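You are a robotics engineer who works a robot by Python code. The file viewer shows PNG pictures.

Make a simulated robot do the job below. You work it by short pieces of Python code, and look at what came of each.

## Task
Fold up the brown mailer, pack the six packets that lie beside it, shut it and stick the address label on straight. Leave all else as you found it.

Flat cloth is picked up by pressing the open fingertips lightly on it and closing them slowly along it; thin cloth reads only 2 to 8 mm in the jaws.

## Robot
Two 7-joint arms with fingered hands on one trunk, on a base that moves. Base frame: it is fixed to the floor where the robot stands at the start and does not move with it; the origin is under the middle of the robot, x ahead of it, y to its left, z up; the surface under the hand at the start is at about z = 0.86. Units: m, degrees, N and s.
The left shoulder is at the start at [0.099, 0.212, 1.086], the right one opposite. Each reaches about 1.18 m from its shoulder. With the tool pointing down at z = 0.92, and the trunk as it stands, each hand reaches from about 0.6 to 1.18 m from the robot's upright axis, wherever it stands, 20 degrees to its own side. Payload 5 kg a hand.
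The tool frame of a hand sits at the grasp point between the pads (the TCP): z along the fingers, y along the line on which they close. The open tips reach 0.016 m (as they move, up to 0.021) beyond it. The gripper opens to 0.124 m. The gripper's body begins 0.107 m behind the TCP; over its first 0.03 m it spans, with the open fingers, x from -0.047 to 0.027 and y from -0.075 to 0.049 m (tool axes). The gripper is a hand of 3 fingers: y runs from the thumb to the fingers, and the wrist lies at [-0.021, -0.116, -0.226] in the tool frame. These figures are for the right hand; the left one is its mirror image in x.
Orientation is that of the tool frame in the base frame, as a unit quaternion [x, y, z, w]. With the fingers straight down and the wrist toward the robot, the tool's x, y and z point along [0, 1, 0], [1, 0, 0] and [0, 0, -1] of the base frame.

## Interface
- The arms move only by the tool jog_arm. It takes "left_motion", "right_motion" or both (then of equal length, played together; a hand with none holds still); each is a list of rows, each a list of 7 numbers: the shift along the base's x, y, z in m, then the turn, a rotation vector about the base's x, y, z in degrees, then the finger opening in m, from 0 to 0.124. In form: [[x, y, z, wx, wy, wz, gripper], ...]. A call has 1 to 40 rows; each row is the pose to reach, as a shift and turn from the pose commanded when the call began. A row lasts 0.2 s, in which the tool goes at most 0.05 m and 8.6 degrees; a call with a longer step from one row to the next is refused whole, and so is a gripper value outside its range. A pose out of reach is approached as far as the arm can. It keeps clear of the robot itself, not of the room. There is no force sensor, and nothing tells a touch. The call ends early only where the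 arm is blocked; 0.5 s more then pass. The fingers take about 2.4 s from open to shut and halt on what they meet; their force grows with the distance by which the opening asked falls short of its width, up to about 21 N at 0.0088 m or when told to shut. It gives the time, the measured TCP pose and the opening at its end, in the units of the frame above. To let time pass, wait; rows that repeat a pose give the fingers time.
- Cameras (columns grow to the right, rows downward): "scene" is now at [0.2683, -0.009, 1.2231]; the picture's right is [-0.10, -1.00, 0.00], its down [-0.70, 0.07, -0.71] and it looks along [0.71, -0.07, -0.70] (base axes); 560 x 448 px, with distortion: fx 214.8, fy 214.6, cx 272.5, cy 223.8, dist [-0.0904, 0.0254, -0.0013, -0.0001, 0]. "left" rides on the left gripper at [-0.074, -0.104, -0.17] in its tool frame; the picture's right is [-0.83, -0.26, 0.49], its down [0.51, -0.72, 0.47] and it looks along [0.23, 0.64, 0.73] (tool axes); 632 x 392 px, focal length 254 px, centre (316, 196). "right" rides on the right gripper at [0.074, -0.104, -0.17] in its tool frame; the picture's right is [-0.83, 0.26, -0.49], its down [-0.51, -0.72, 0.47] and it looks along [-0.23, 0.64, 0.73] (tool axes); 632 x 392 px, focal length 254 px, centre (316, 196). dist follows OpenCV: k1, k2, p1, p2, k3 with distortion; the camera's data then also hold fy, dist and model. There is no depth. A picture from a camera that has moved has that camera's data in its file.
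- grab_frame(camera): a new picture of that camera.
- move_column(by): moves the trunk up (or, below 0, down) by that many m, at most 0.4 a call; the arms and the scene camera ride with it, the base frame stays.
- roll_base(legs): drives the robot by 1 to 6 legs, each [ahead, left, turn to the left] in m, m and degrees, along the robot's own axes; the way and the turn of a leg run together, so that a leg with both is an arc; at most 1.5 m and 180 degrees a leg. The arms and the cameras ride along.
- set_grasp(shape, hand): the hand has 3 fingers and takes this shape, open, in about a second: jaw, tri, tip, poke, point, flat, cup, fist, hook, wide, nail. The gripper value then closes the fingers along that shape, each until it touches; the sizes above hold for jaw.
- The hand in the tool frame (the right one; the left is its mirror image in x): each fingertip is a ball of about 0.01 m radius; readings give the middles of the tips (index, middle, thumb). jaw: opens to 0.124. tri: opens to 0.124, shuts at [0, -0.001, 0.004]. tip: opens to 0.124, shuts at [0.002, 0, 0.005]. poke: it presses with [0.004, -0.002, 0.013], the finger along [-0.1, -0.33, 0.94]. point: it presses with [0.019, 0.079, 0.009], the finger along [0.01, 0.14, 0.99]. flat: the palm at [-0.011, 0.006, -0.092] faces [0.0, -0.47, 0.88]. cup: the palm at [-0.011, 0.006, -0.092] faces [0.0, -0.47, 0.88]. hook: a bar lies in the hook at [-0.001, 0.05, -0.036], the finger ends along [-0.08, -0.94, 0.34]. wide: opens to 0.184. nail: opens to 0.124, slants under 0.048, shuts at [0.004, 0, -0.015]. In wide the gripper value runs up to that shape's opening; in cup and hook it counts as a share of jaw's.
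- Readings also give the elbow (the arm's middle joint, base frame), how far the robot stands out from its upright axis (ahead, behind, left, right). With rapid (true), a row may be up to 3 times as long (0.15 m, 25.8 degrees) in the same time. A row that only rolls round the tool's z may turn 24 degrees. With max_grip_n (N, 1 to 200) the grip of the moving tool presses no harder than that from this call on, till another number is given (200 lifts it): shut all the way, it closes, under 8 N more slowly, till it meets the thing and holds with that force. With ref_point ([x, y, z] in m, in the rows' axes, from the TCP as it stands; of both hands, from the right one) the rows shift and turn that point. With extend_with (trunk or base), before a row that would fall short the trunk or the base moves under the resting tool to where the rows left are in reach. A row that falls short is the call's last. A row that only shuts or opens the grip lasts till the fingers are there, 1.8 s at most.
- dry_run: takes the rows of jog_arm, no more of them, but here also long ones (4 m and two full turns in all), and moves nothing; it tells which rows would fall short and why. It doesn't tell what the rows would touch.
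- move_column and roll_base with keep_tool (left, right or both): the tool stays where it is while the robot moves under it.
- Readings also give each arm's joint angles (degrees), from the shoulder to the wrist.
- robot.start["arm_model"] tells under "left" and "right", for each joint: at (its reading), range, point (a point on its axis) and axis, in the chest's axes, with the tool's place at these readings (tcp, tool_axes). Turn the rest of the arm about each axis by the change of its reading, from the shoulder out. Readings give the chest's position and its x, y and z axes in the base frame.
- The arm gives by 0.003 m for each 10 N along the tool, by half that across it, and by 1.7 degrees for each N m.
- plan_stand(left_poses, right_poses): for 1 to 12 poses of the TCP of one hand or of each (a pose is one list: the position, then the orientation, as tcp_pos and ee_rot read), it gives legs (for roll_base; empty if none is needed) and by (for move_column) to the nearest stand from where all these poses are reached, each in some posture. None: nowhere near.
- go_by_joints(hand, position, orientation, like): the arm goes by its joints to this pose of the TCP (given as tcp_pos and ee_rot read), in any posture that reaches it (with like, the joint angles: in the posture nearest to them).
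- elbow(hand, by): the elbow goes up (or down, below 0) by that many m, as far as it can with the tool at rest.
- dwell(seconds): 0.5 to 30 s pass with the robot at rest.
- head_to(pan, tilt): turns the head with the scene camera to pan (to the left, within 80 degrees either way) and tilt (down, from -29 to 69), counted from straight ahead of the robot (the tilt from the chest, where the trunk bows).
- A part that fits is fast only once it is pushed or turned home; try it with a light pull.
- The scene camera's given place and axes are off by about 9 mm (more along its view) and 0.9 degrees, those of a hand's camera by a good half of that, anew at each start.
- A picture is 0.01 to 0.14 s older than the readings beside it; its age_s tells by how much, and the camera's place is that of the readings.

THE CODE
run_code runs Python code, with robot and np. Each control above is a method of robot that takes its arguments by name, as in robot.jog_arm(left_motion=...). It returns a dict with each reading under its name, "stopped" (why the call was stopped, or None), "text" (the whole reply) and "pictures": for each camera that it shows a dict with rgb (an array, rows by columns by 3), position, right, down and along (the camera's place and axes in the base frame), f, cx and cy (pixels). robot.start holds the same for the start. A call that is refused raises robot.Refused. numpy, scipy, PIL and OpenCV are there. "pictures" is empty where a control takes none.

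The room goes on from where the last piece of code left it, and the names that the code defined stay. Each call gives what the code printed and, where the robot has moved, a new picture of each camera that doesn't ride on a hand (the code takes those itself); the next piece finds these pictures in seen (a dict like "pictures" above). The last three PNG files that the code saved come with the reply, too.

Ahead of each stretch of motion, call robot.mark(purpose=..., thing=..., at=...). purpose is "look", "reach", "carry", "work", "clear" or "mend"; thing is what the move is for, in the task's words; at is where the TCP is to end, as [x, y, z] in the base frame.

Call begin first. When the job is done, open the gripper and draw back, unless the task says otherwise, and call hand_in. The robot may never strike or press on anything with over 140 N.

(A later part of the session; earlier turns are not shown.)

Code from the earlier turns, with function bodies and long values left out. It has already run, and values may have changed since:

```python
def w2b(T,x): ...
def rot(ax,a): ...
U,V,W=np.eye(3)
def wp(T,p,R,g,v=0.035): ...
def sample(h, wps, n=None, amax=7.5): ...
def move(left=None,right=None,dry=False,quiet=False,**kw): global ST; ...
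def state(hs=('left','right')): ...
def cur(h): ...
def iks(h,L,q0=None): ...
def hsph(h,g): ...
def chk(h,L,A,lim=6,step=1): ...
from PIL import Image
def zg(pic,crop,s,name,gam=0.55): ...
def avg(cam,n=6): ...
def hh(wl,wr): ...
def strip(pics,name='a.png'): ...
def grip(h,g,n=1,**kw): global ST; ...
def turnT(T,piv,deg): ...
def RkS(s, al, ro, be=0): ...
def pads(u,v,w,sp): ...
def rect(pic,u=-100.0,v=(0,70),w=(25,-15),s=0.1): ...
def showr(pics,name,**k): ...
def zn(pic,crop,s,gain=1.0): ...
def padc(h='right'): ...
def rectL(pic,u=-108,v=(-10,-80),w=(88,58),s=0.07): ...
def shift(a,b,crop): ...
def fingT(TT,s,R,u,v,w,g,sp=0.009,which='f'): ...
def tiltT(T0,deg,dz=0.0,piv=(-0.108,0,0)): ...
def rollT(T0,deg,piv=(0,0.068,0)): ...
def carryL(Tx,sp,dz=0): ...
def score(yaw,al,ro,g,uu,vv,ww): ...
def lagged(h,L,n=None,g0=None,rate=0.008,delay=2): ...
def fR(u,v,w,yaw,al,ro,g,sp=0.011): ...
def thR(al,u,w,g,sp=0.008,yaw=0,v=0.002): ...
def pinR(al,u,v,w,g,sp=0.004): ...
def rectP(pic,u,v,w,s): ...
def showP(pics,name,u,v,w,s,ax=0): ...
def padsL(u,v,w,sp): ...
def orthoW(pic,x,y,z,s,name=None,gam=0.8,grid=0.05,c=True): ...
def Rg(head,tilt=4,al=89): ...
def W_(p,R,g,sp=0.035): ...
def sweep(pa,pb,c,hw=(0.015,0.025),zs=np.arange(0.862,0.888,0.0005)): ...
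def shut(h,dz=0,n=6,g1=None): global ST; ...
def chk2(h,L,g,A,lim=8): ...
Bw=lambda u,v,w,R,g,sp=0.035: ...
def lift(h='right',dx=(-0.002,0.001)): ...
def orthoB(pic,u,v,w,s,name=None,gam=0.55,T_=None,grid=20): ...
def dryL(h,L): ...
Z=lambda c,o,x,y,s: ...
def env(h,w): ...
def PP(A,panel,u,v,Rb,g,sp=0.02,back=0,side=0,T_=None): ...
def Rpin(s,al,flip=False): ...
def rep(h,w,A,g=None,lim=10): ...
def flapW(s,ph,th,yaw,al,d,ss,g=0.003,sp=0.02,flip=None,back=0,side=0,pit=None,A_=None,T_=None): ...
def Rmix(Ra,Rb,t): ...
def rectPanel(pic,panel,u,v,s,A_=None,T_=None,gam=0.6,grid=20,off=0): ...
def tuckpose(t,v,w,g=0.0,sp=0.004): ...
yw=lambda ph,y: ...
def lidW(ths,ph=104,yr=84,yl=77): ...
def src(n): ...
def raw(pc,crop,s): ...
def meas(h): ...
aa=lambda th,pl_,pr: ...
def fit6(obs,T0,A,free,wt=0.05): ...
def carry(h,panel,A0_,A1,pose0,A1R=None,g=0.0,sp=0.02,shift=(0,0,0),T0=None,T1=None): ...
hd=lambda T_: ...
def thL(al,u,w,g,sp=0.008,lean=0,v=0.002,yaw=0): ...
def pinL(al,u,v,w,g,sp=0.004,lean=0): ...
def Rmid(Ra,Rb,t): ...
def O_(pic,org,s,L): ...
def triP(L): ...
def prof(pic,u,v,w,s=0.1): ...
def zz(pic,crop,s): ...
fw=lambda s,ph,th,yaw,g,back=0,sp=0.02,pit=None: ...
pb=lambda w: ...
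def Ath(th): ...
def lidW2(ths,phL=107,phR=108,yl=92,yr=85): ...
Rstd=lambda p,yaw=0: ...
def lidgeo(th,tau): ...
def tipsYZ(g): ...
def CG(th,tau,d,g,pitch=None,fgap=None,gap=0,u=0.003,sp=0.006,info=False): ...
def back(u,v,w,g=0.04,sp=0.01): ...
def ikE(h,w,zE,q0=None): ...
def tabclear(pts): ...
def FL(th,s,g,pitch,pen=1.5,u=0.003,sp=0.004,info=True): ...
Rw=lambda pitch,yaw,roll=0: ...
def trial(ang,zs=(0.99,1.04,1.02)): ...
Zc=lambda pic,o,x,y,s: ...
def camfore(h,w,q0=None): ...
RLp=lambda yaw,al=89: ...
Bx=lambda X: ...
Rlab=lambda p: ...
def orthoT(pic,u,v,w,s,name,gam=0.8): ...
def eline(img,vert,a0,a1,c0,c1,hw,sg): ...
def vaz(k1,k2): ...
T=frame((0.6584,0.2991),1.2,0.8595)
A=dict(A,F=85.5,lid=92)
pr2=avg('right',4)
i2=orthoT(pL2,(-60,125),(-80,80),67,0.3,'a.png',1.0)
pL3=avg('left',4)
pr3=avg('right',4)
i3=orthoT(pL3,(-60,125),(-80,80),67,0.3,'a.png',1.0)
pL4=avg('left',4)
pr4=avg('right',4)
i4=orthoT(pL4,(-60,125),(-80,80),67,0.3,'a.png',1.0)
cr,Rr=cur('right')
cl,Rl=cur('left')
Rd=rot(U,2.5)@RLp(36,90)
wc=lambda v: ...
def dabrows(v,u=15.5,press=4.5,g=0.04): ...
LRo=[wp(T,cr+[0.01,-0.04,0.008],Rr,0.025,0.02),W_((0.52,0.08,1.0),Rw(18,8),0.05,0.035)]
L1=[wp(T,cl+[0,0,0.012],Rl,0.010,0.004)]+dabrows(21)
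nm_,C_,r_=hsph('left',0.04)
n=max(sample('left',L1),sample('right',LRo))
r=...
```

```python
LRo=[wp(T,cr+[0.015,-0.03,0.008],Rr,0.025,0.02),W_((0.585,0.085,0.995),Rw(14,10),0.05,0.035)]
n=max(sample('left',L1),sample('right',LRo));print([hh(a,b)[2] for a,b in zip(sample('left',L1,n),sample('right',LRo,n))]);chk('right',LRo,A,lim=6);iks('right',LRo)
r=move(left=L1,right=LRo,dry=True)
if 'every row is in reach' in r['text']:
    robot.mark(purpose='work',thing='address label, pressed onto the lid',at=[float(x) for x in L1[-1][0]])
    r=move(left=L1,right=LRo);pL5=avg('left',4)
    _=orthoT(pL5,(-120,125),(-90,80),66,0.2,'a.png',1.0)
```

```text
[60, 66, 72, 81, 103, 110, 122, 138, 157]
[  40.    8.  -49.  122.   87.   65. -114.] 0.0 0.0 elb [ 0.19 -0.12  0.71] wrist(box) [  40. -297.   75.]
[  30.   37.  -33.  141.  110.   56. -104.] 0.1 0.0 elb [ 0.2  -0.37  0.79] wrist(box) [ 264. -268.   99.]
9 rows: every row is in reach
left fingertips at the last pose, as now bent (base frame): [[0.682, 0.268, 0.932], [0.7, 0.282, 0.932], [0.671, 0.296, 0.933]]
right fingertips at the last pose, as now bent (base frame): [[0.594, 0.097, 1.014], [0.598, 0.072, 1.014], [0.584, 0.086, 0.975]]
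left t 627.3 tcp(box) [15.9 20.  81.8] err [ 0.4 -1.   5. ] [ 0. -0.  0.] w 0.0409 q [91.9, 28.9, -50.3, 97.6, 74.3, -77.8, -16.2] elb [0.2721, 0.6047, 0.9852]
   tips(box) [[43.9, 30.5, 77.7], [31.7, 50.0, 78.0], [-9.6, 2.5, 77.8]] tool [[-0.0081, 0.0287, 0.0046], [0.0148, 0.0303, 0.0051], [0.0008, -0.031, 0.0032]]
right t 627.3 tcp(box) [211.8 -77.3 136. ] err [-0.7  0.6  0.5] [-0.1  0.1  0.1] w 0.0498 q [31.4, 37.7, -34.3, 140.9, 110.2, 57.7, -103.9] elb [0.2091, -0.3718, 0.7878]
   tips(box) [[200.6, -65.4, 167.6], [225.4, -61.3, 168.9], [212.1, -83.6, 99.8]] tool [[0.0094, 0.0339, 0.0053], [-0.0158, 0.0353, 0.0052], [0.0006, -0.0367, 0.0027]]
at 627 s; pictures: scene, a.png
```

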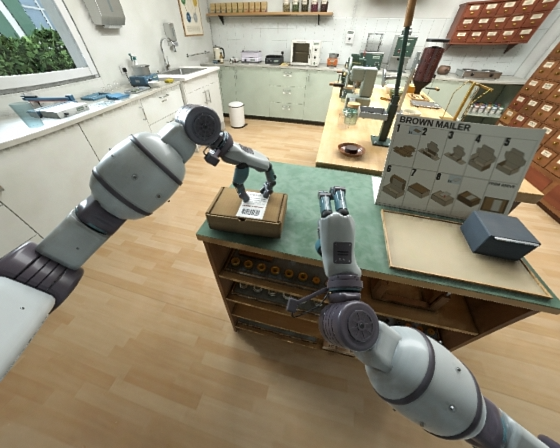

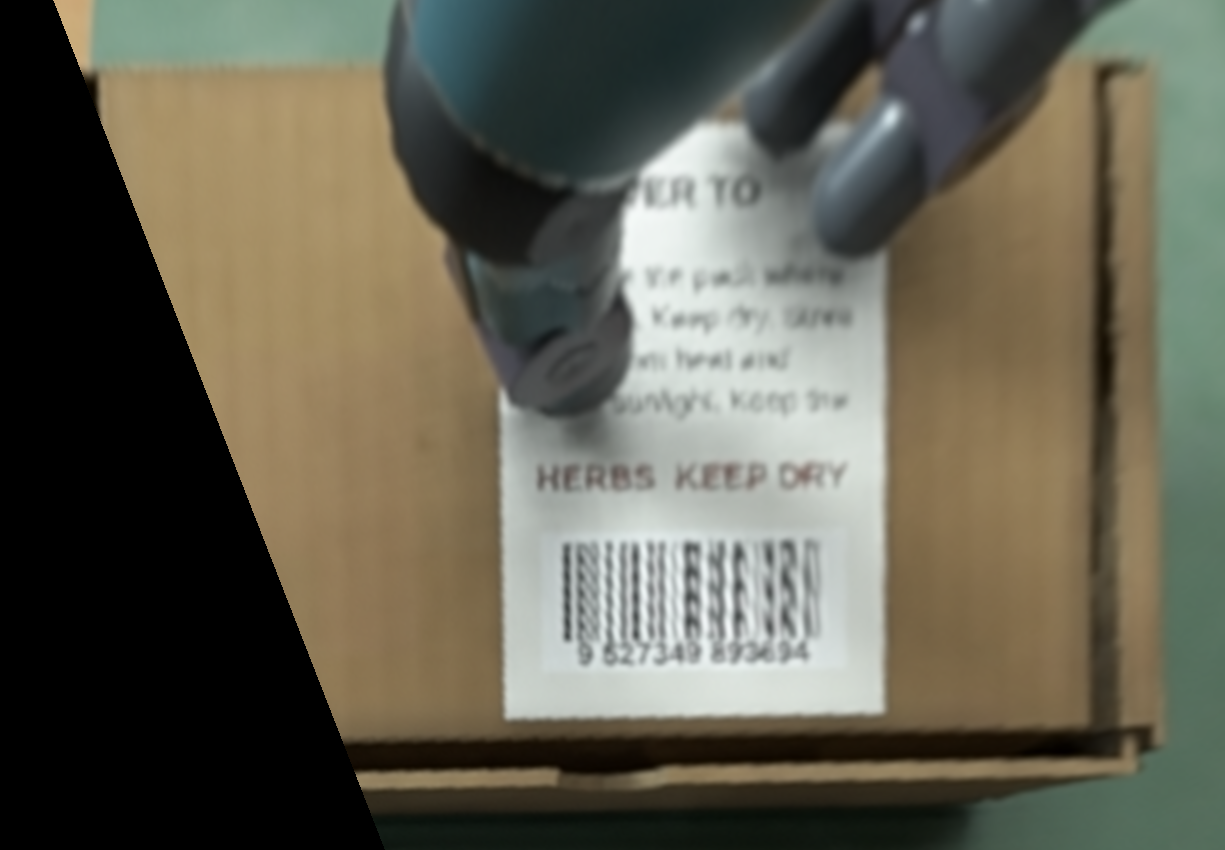

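```python
def dab(v0,v,press=4.5):
    return [Bw(15.5,v0,wc(v0)+6,T[:3,:3]@Rd,0.04,0.005)]+dabrows(v,press=press)
r=move(left=dab(21,-9));pL6=avg('left',3)
r=move(left=dab(-9,-37));pL7=avg('left',4)
_=orthoT(pL7,(-120,125),(-90,80),64,0.2,'a.png',1.0);zg(pL7,(200,100,520,392),3,'b.png',1.0)
```

```text
left t 629.4 tcp(box) [15.6 -9.2 80.5] err [ 0.1 -0.2  5. ] [-0.   0.2  0.3] w 0.0401 q [90.7, 31.7, -50.5, 102.7, 74.4, -77.7, -13.5] elb [0.2532, 0.6158, 0.9854]
   tips(box) [[43.5, 1.4, 76.3], [31.3, 20.8, 76.6], [-9.1, -27.3, 76.4]] tool [[-0.0081, 0.0287, 0.0046], [0.0148, 0.0303, 0.0051], [-0.0001, -0.0307, 0.0034]]
left t 631.2 tcp(box) [ 16.8 -37.   79. ] err [1.3 0.  4.8] [0.  0.1 0.3] w 0.0407 q [89.0, 33.8, -49.8, 107.4, 74.2, -77.8, -11.4] elb [0.2341, 0.6264, 0.9821]
   tips(box) [[46.0, -25.8, 73.8], [32.5, -6.9, 75.2], [-7.6, -55.2, 75.2]] tool [[-0.0084, 0.03, 0.0056], [0.0148, 0.0303, 0.0051], [-0.0004, -0.0306, 0.003]]
at 631 s; pictures: scene, a.png, b.png
```

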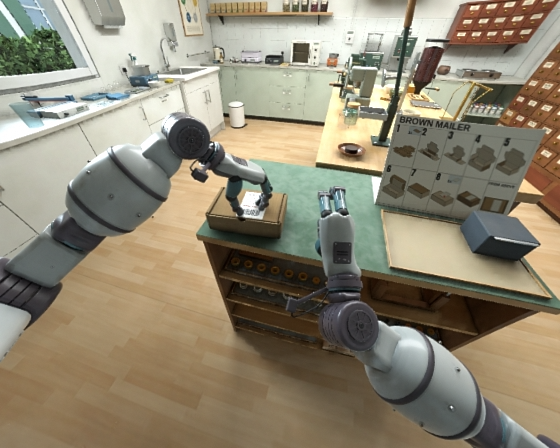

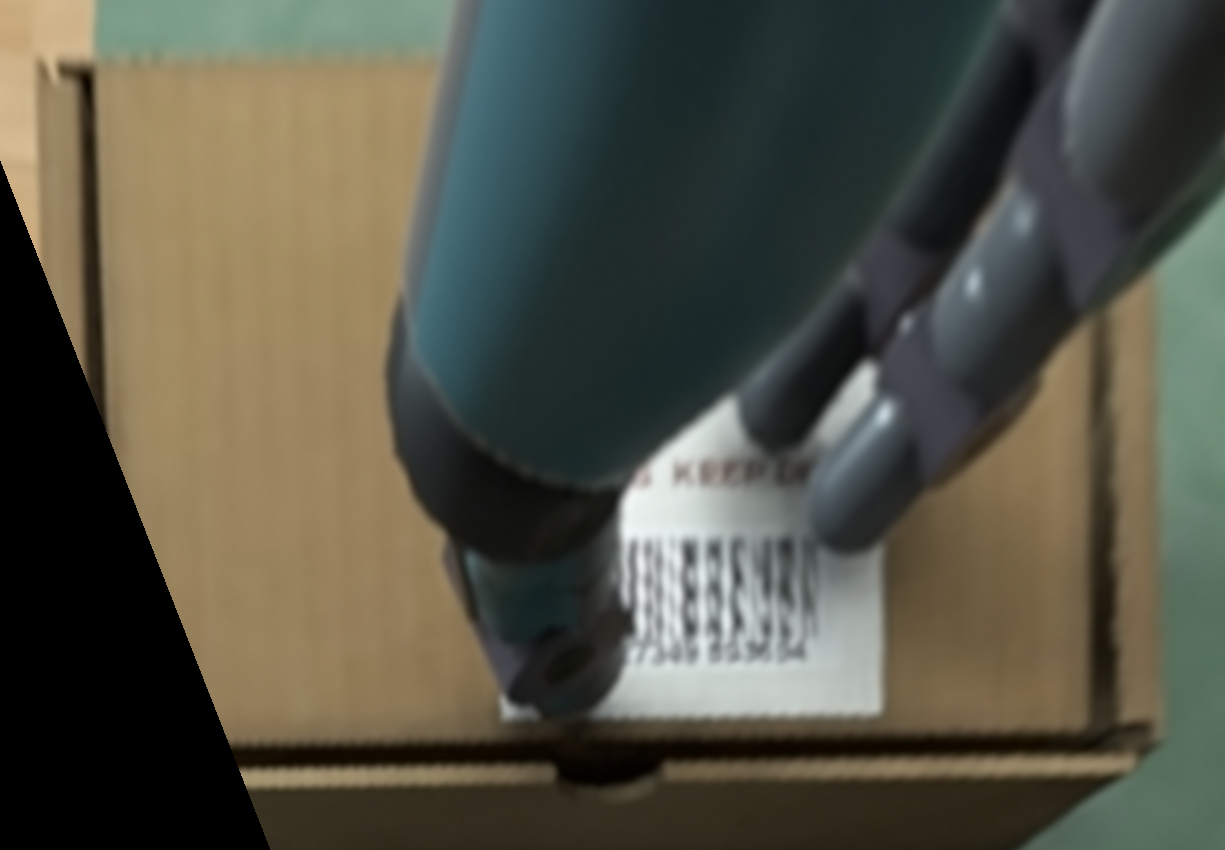

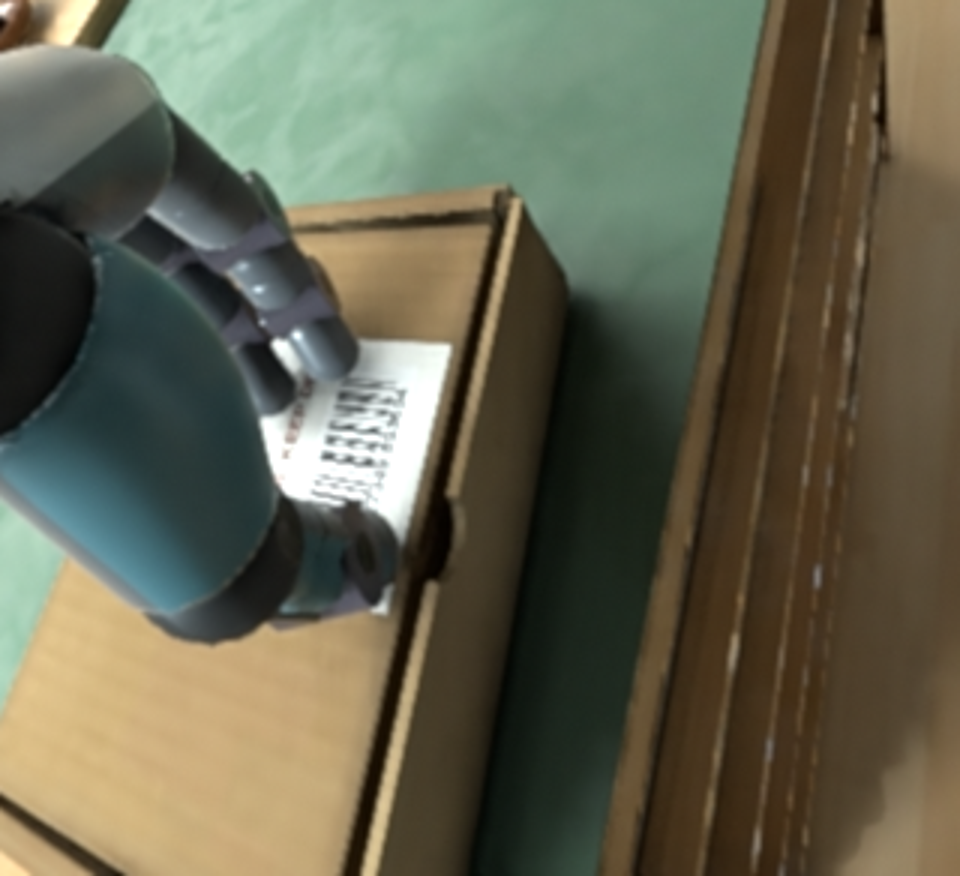

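```python
Rdw=T[:3,:3]@Rd
L=[Bw(15.5,-37,wc(-37)+6,Rdw,0.04,0.005),Bw(30,-47,wc(-47)+7,Rdw,0.004,0.012),Bw(30,-47,wc(-47)-4.5,Rdw,0.004,0.0036)]
r=move(left=L)
L=[Bw(30,-47,wc(-47)+6,Rdw,0.004,0.005),Bw(14,-10,wc(-10)+6,Rdw,0.004,0.014),Bw(14,-10,wc(-10)-4.5,Rdw,0.004,0.0036)]
r=move(left=L)
L=[Bw(14,-10,wc(-10)+10,Rdw,0.004,0.005),Bw(-10,0,130,Rdw,0.035,0.02),Bw(-70,20,175,Rdw,0.07,0.03)]
robot.mark(purpose='clear',thing='the shut and labelled mailer',at=[float(x) for x in L[-1][0]])
r=move(left=L)
pL=avg('left',8);pr=avg('right',6);qs=avg('scene',12)
Image.fromarray(pL['rgb'].clip(0,255).astype('uint8')).resize((1264,784),Image.BICUBIC).save('a.png')
_=orthoT(pL,(-125,125),(-95,85),65,0.2,'b.png',1.0);zg(qs,(190,170,300,250),10,'c.png',0.8)
```

```text
left t 633.5 tcp(box) [ 27.7 -49.3  77.8] err [-2.3 -2.3  4. ] [-0.   0.2  0.3] w 0.0065 q [88.6, 33.5, -50.2, 109.4, 73.1, -78.1, -9.3] elb [0.2324, 0.6257, 0.9754]
   tips(box) [[39.4, -50.7, 73.5], [26.5, -31.0, 74.5], [16.6, -56.5, 74.4]] tool [[-0.0082, 0.0085, 0.0042], [0.0153, 0.0098, 0.0041], [0.0006, -0.0133, 0.0031]]
left t 635.6 tcp(box) [ 14.  -10.9  80.4] err [-0.  -0.9  5. ] [0.1 0.1 0. ] w 0.0045 q [90.1, 31.6, -49.8, 102.9, 74.2, -77.9, -13.8] elb [0.251, 0.6151, 0.9838]
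   tips(box) [[27.1, -11.0, 74.9], [15.0, 8.5, 76.6], [2.9, -18.1, 77.0]] tool [[-0.008, 0.0104, 0.0055], [0.0149, 0.0121, 0.0047], [0.0006, -0.0133, 0.0031]]
left t 637.9 tcp(box) [-70.5  20.8 174.1] err [-0.5  0.8 -0.9] [-0.  -0.2  0. ] w 0.0451 q [98.2, 33.4, -45.5, 93.9, 82.9, -84.3, -21.0] elb [0.2631, 0.6346, 1.0403]
   tips(box) [[-37.8, 33.7, 169.4], [-52.1, 53.5, 171.3], [-99.9, -0.1, 168.6]] tool [[-0.0089, 0.0339, 0.0054], [0.0156, 0.034, 0.0043], [0.0003, -0.0362, 0.0045]]
at 638 s; pictures: scene, a.png, b.png, c.png
```

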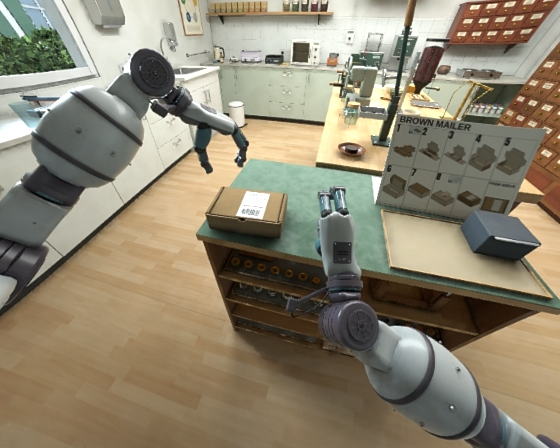

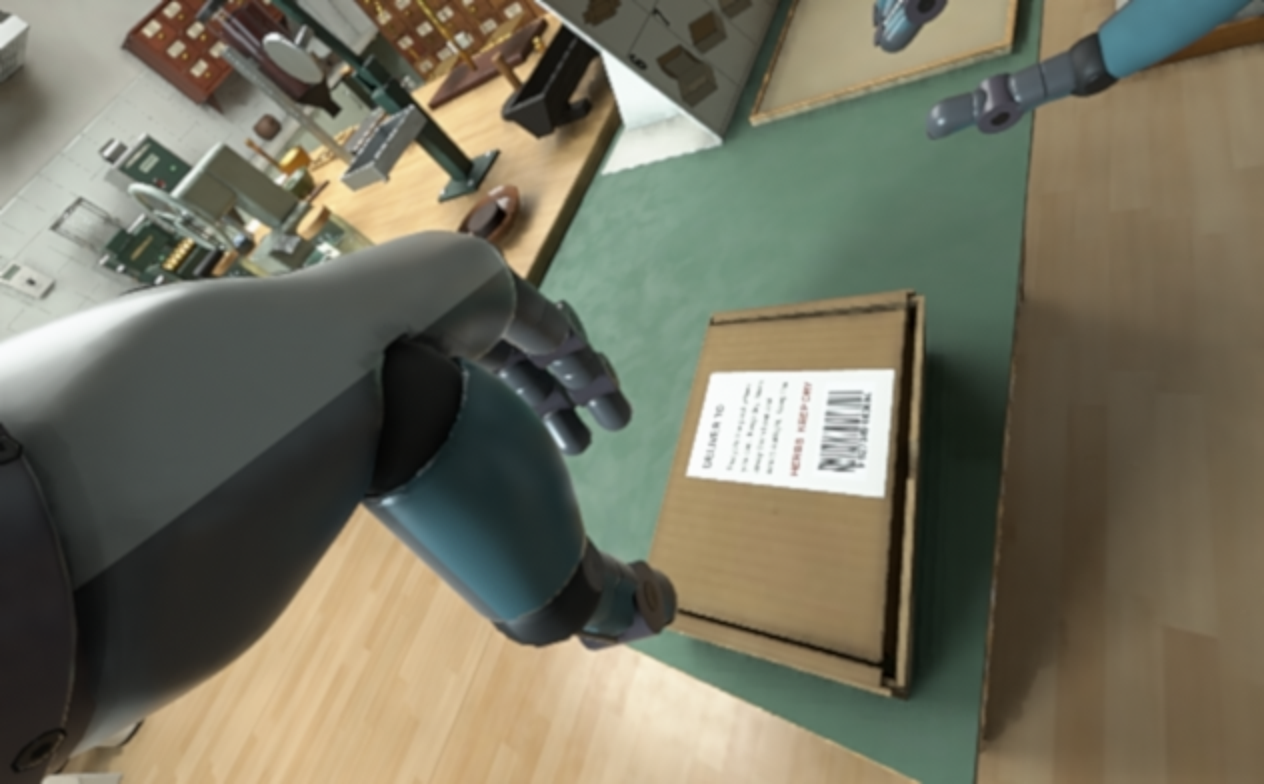

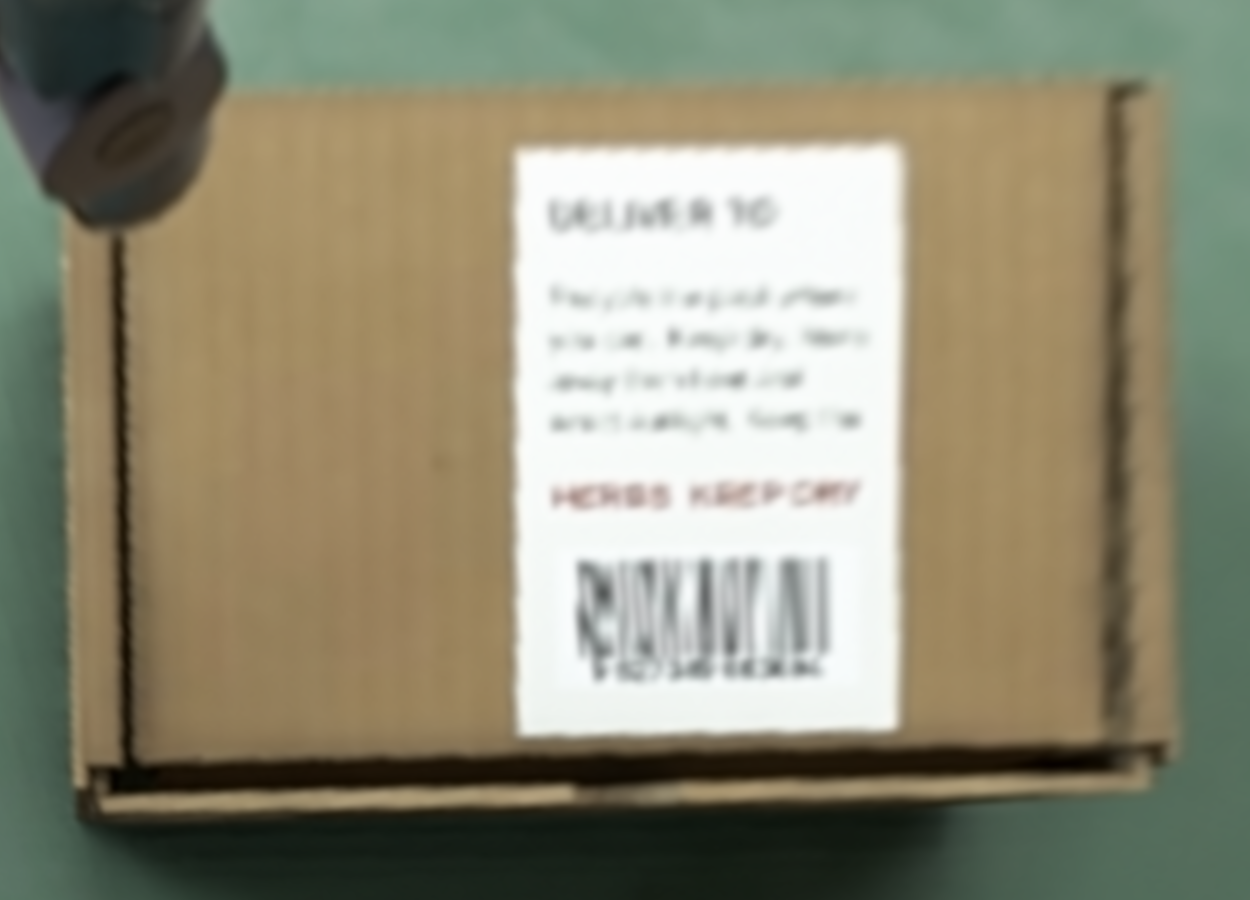

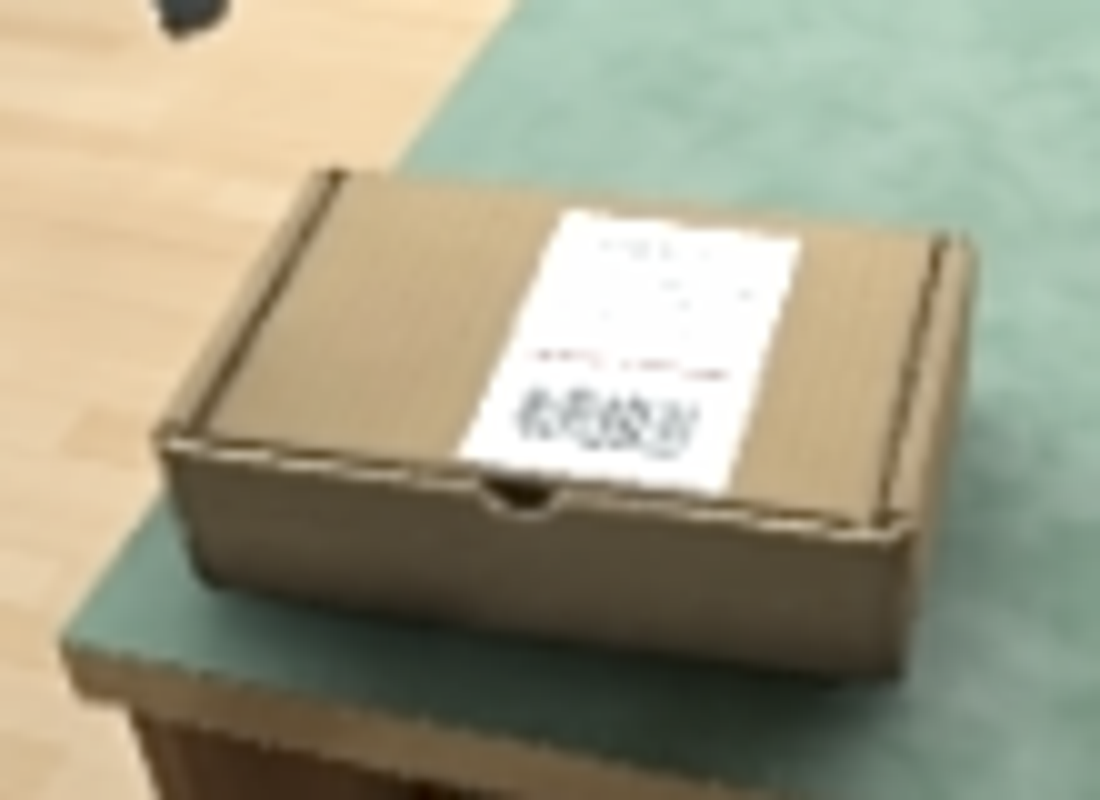

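```python
q_a=qs;l_a=pL
r=robot.dwell(seconds=4);ST=r
pL=avg('left',8);qs=avg('scene',12)
print('change in left view',np.abs(pL['rgb'].astype(float)-l_a['rgb'])[140:350,320:470].mean().round(2),ST['left_gripper_width'],ST['right_gripper_width'])
im=orthoT(pL,(-125,125),(-95,85),65,0.2,'b.png',1.0).astype(float);G_=im.mean(2);Bl=im[...,2];GR=im[...,0]-im[...,1]
k1,_=eline(Bl,False,530,890,150,143,16,1);k2,_=eline(Bl,False,530,890,737,730,14,-1);k3,_=eline(GR,False,260,1090,90,77,14,1);k4,_=eline(G_,False,160,1090,764,748,12,-1)
print('label back/front edge',np.degrees([-k1[0],-k2[0]]).round(2),'lid back/front edge',np.degrees([-k3[0],-k4[0]]).round(2),'margins mm',round((np.polyval(k1,700)-np.polyval(k3,700))*0.2,1),round((np.polyval(k4,700)-np.polyval(k2,700))*0.2,1))
s0=dict(robot.start['pictures']['scene']);s0['cam']='scene'
for k in ('position','right','down','along'): s0[k]=np.array(s0[k])
a=orthoW(s0,(0.48,1.0),(-0.6,0.5),0.865,0.001);b=orthoW(qs,(0.48,1.0),(-0.6,0.5),0.865,0.001)
Image.fromarray(np.vstack([a,b])).save('a.png')
```

```text
change in left view 2.03 0.0671 0.0503
label back/front edge [0.68 0.85] lid back/front edge [0.85 1.11] margins mm 12.8 3.6
at 642 s; pictures: scene, b.png, a.png
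```

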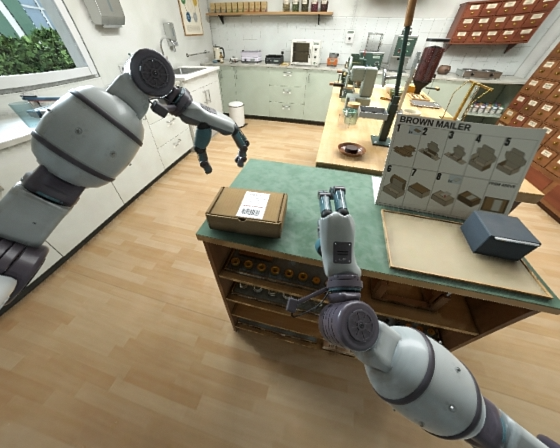

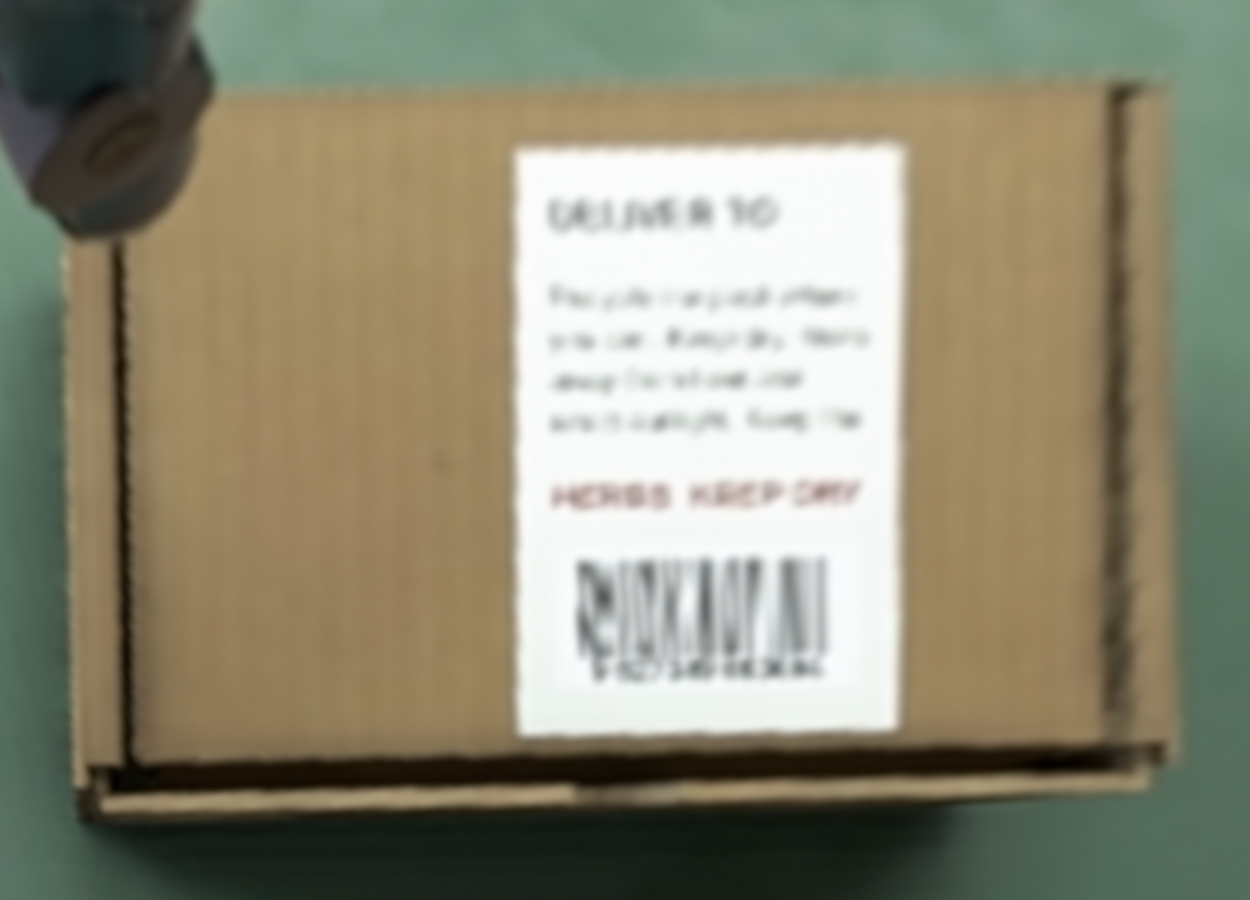

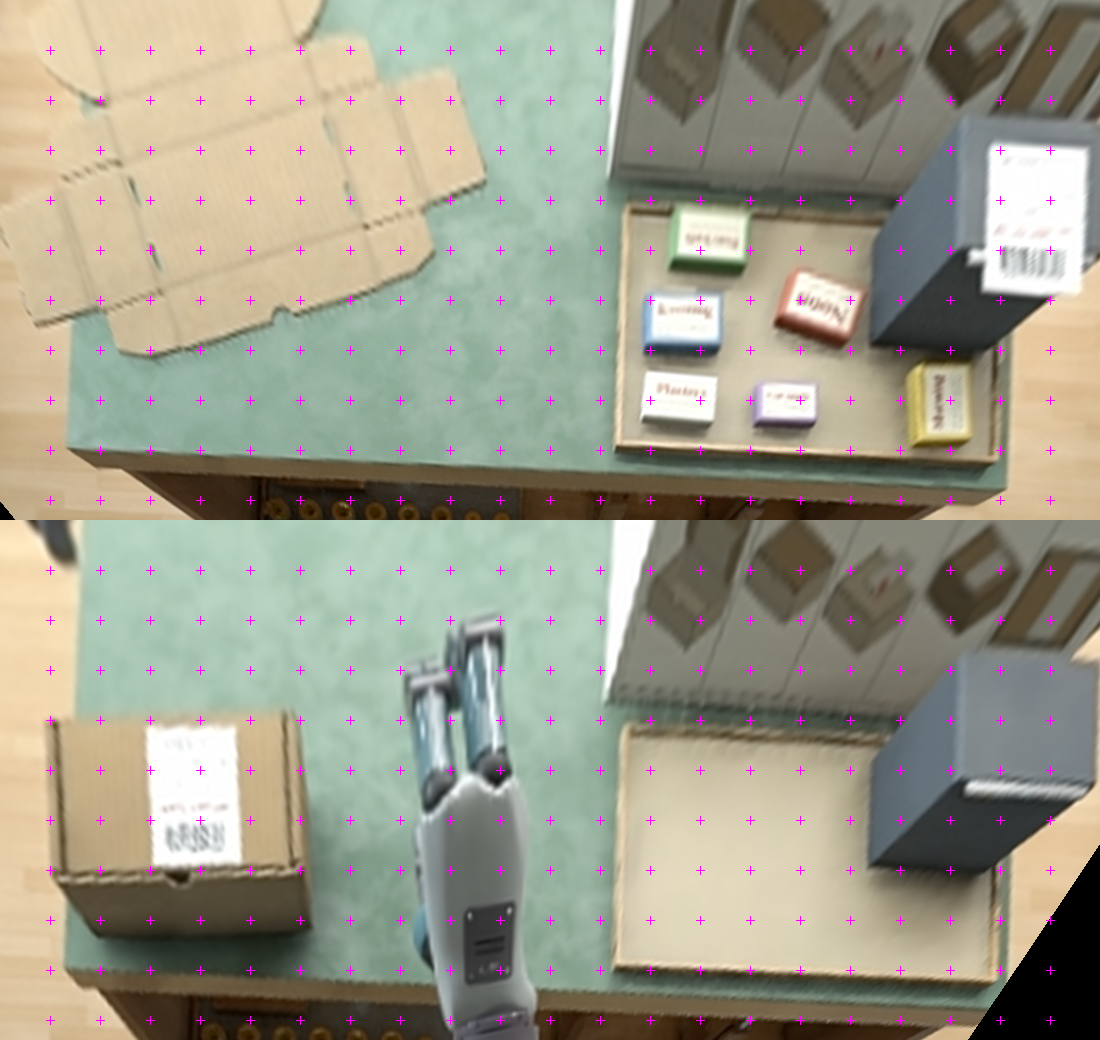

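Request:
hand_in()

```text
Handed in.
```

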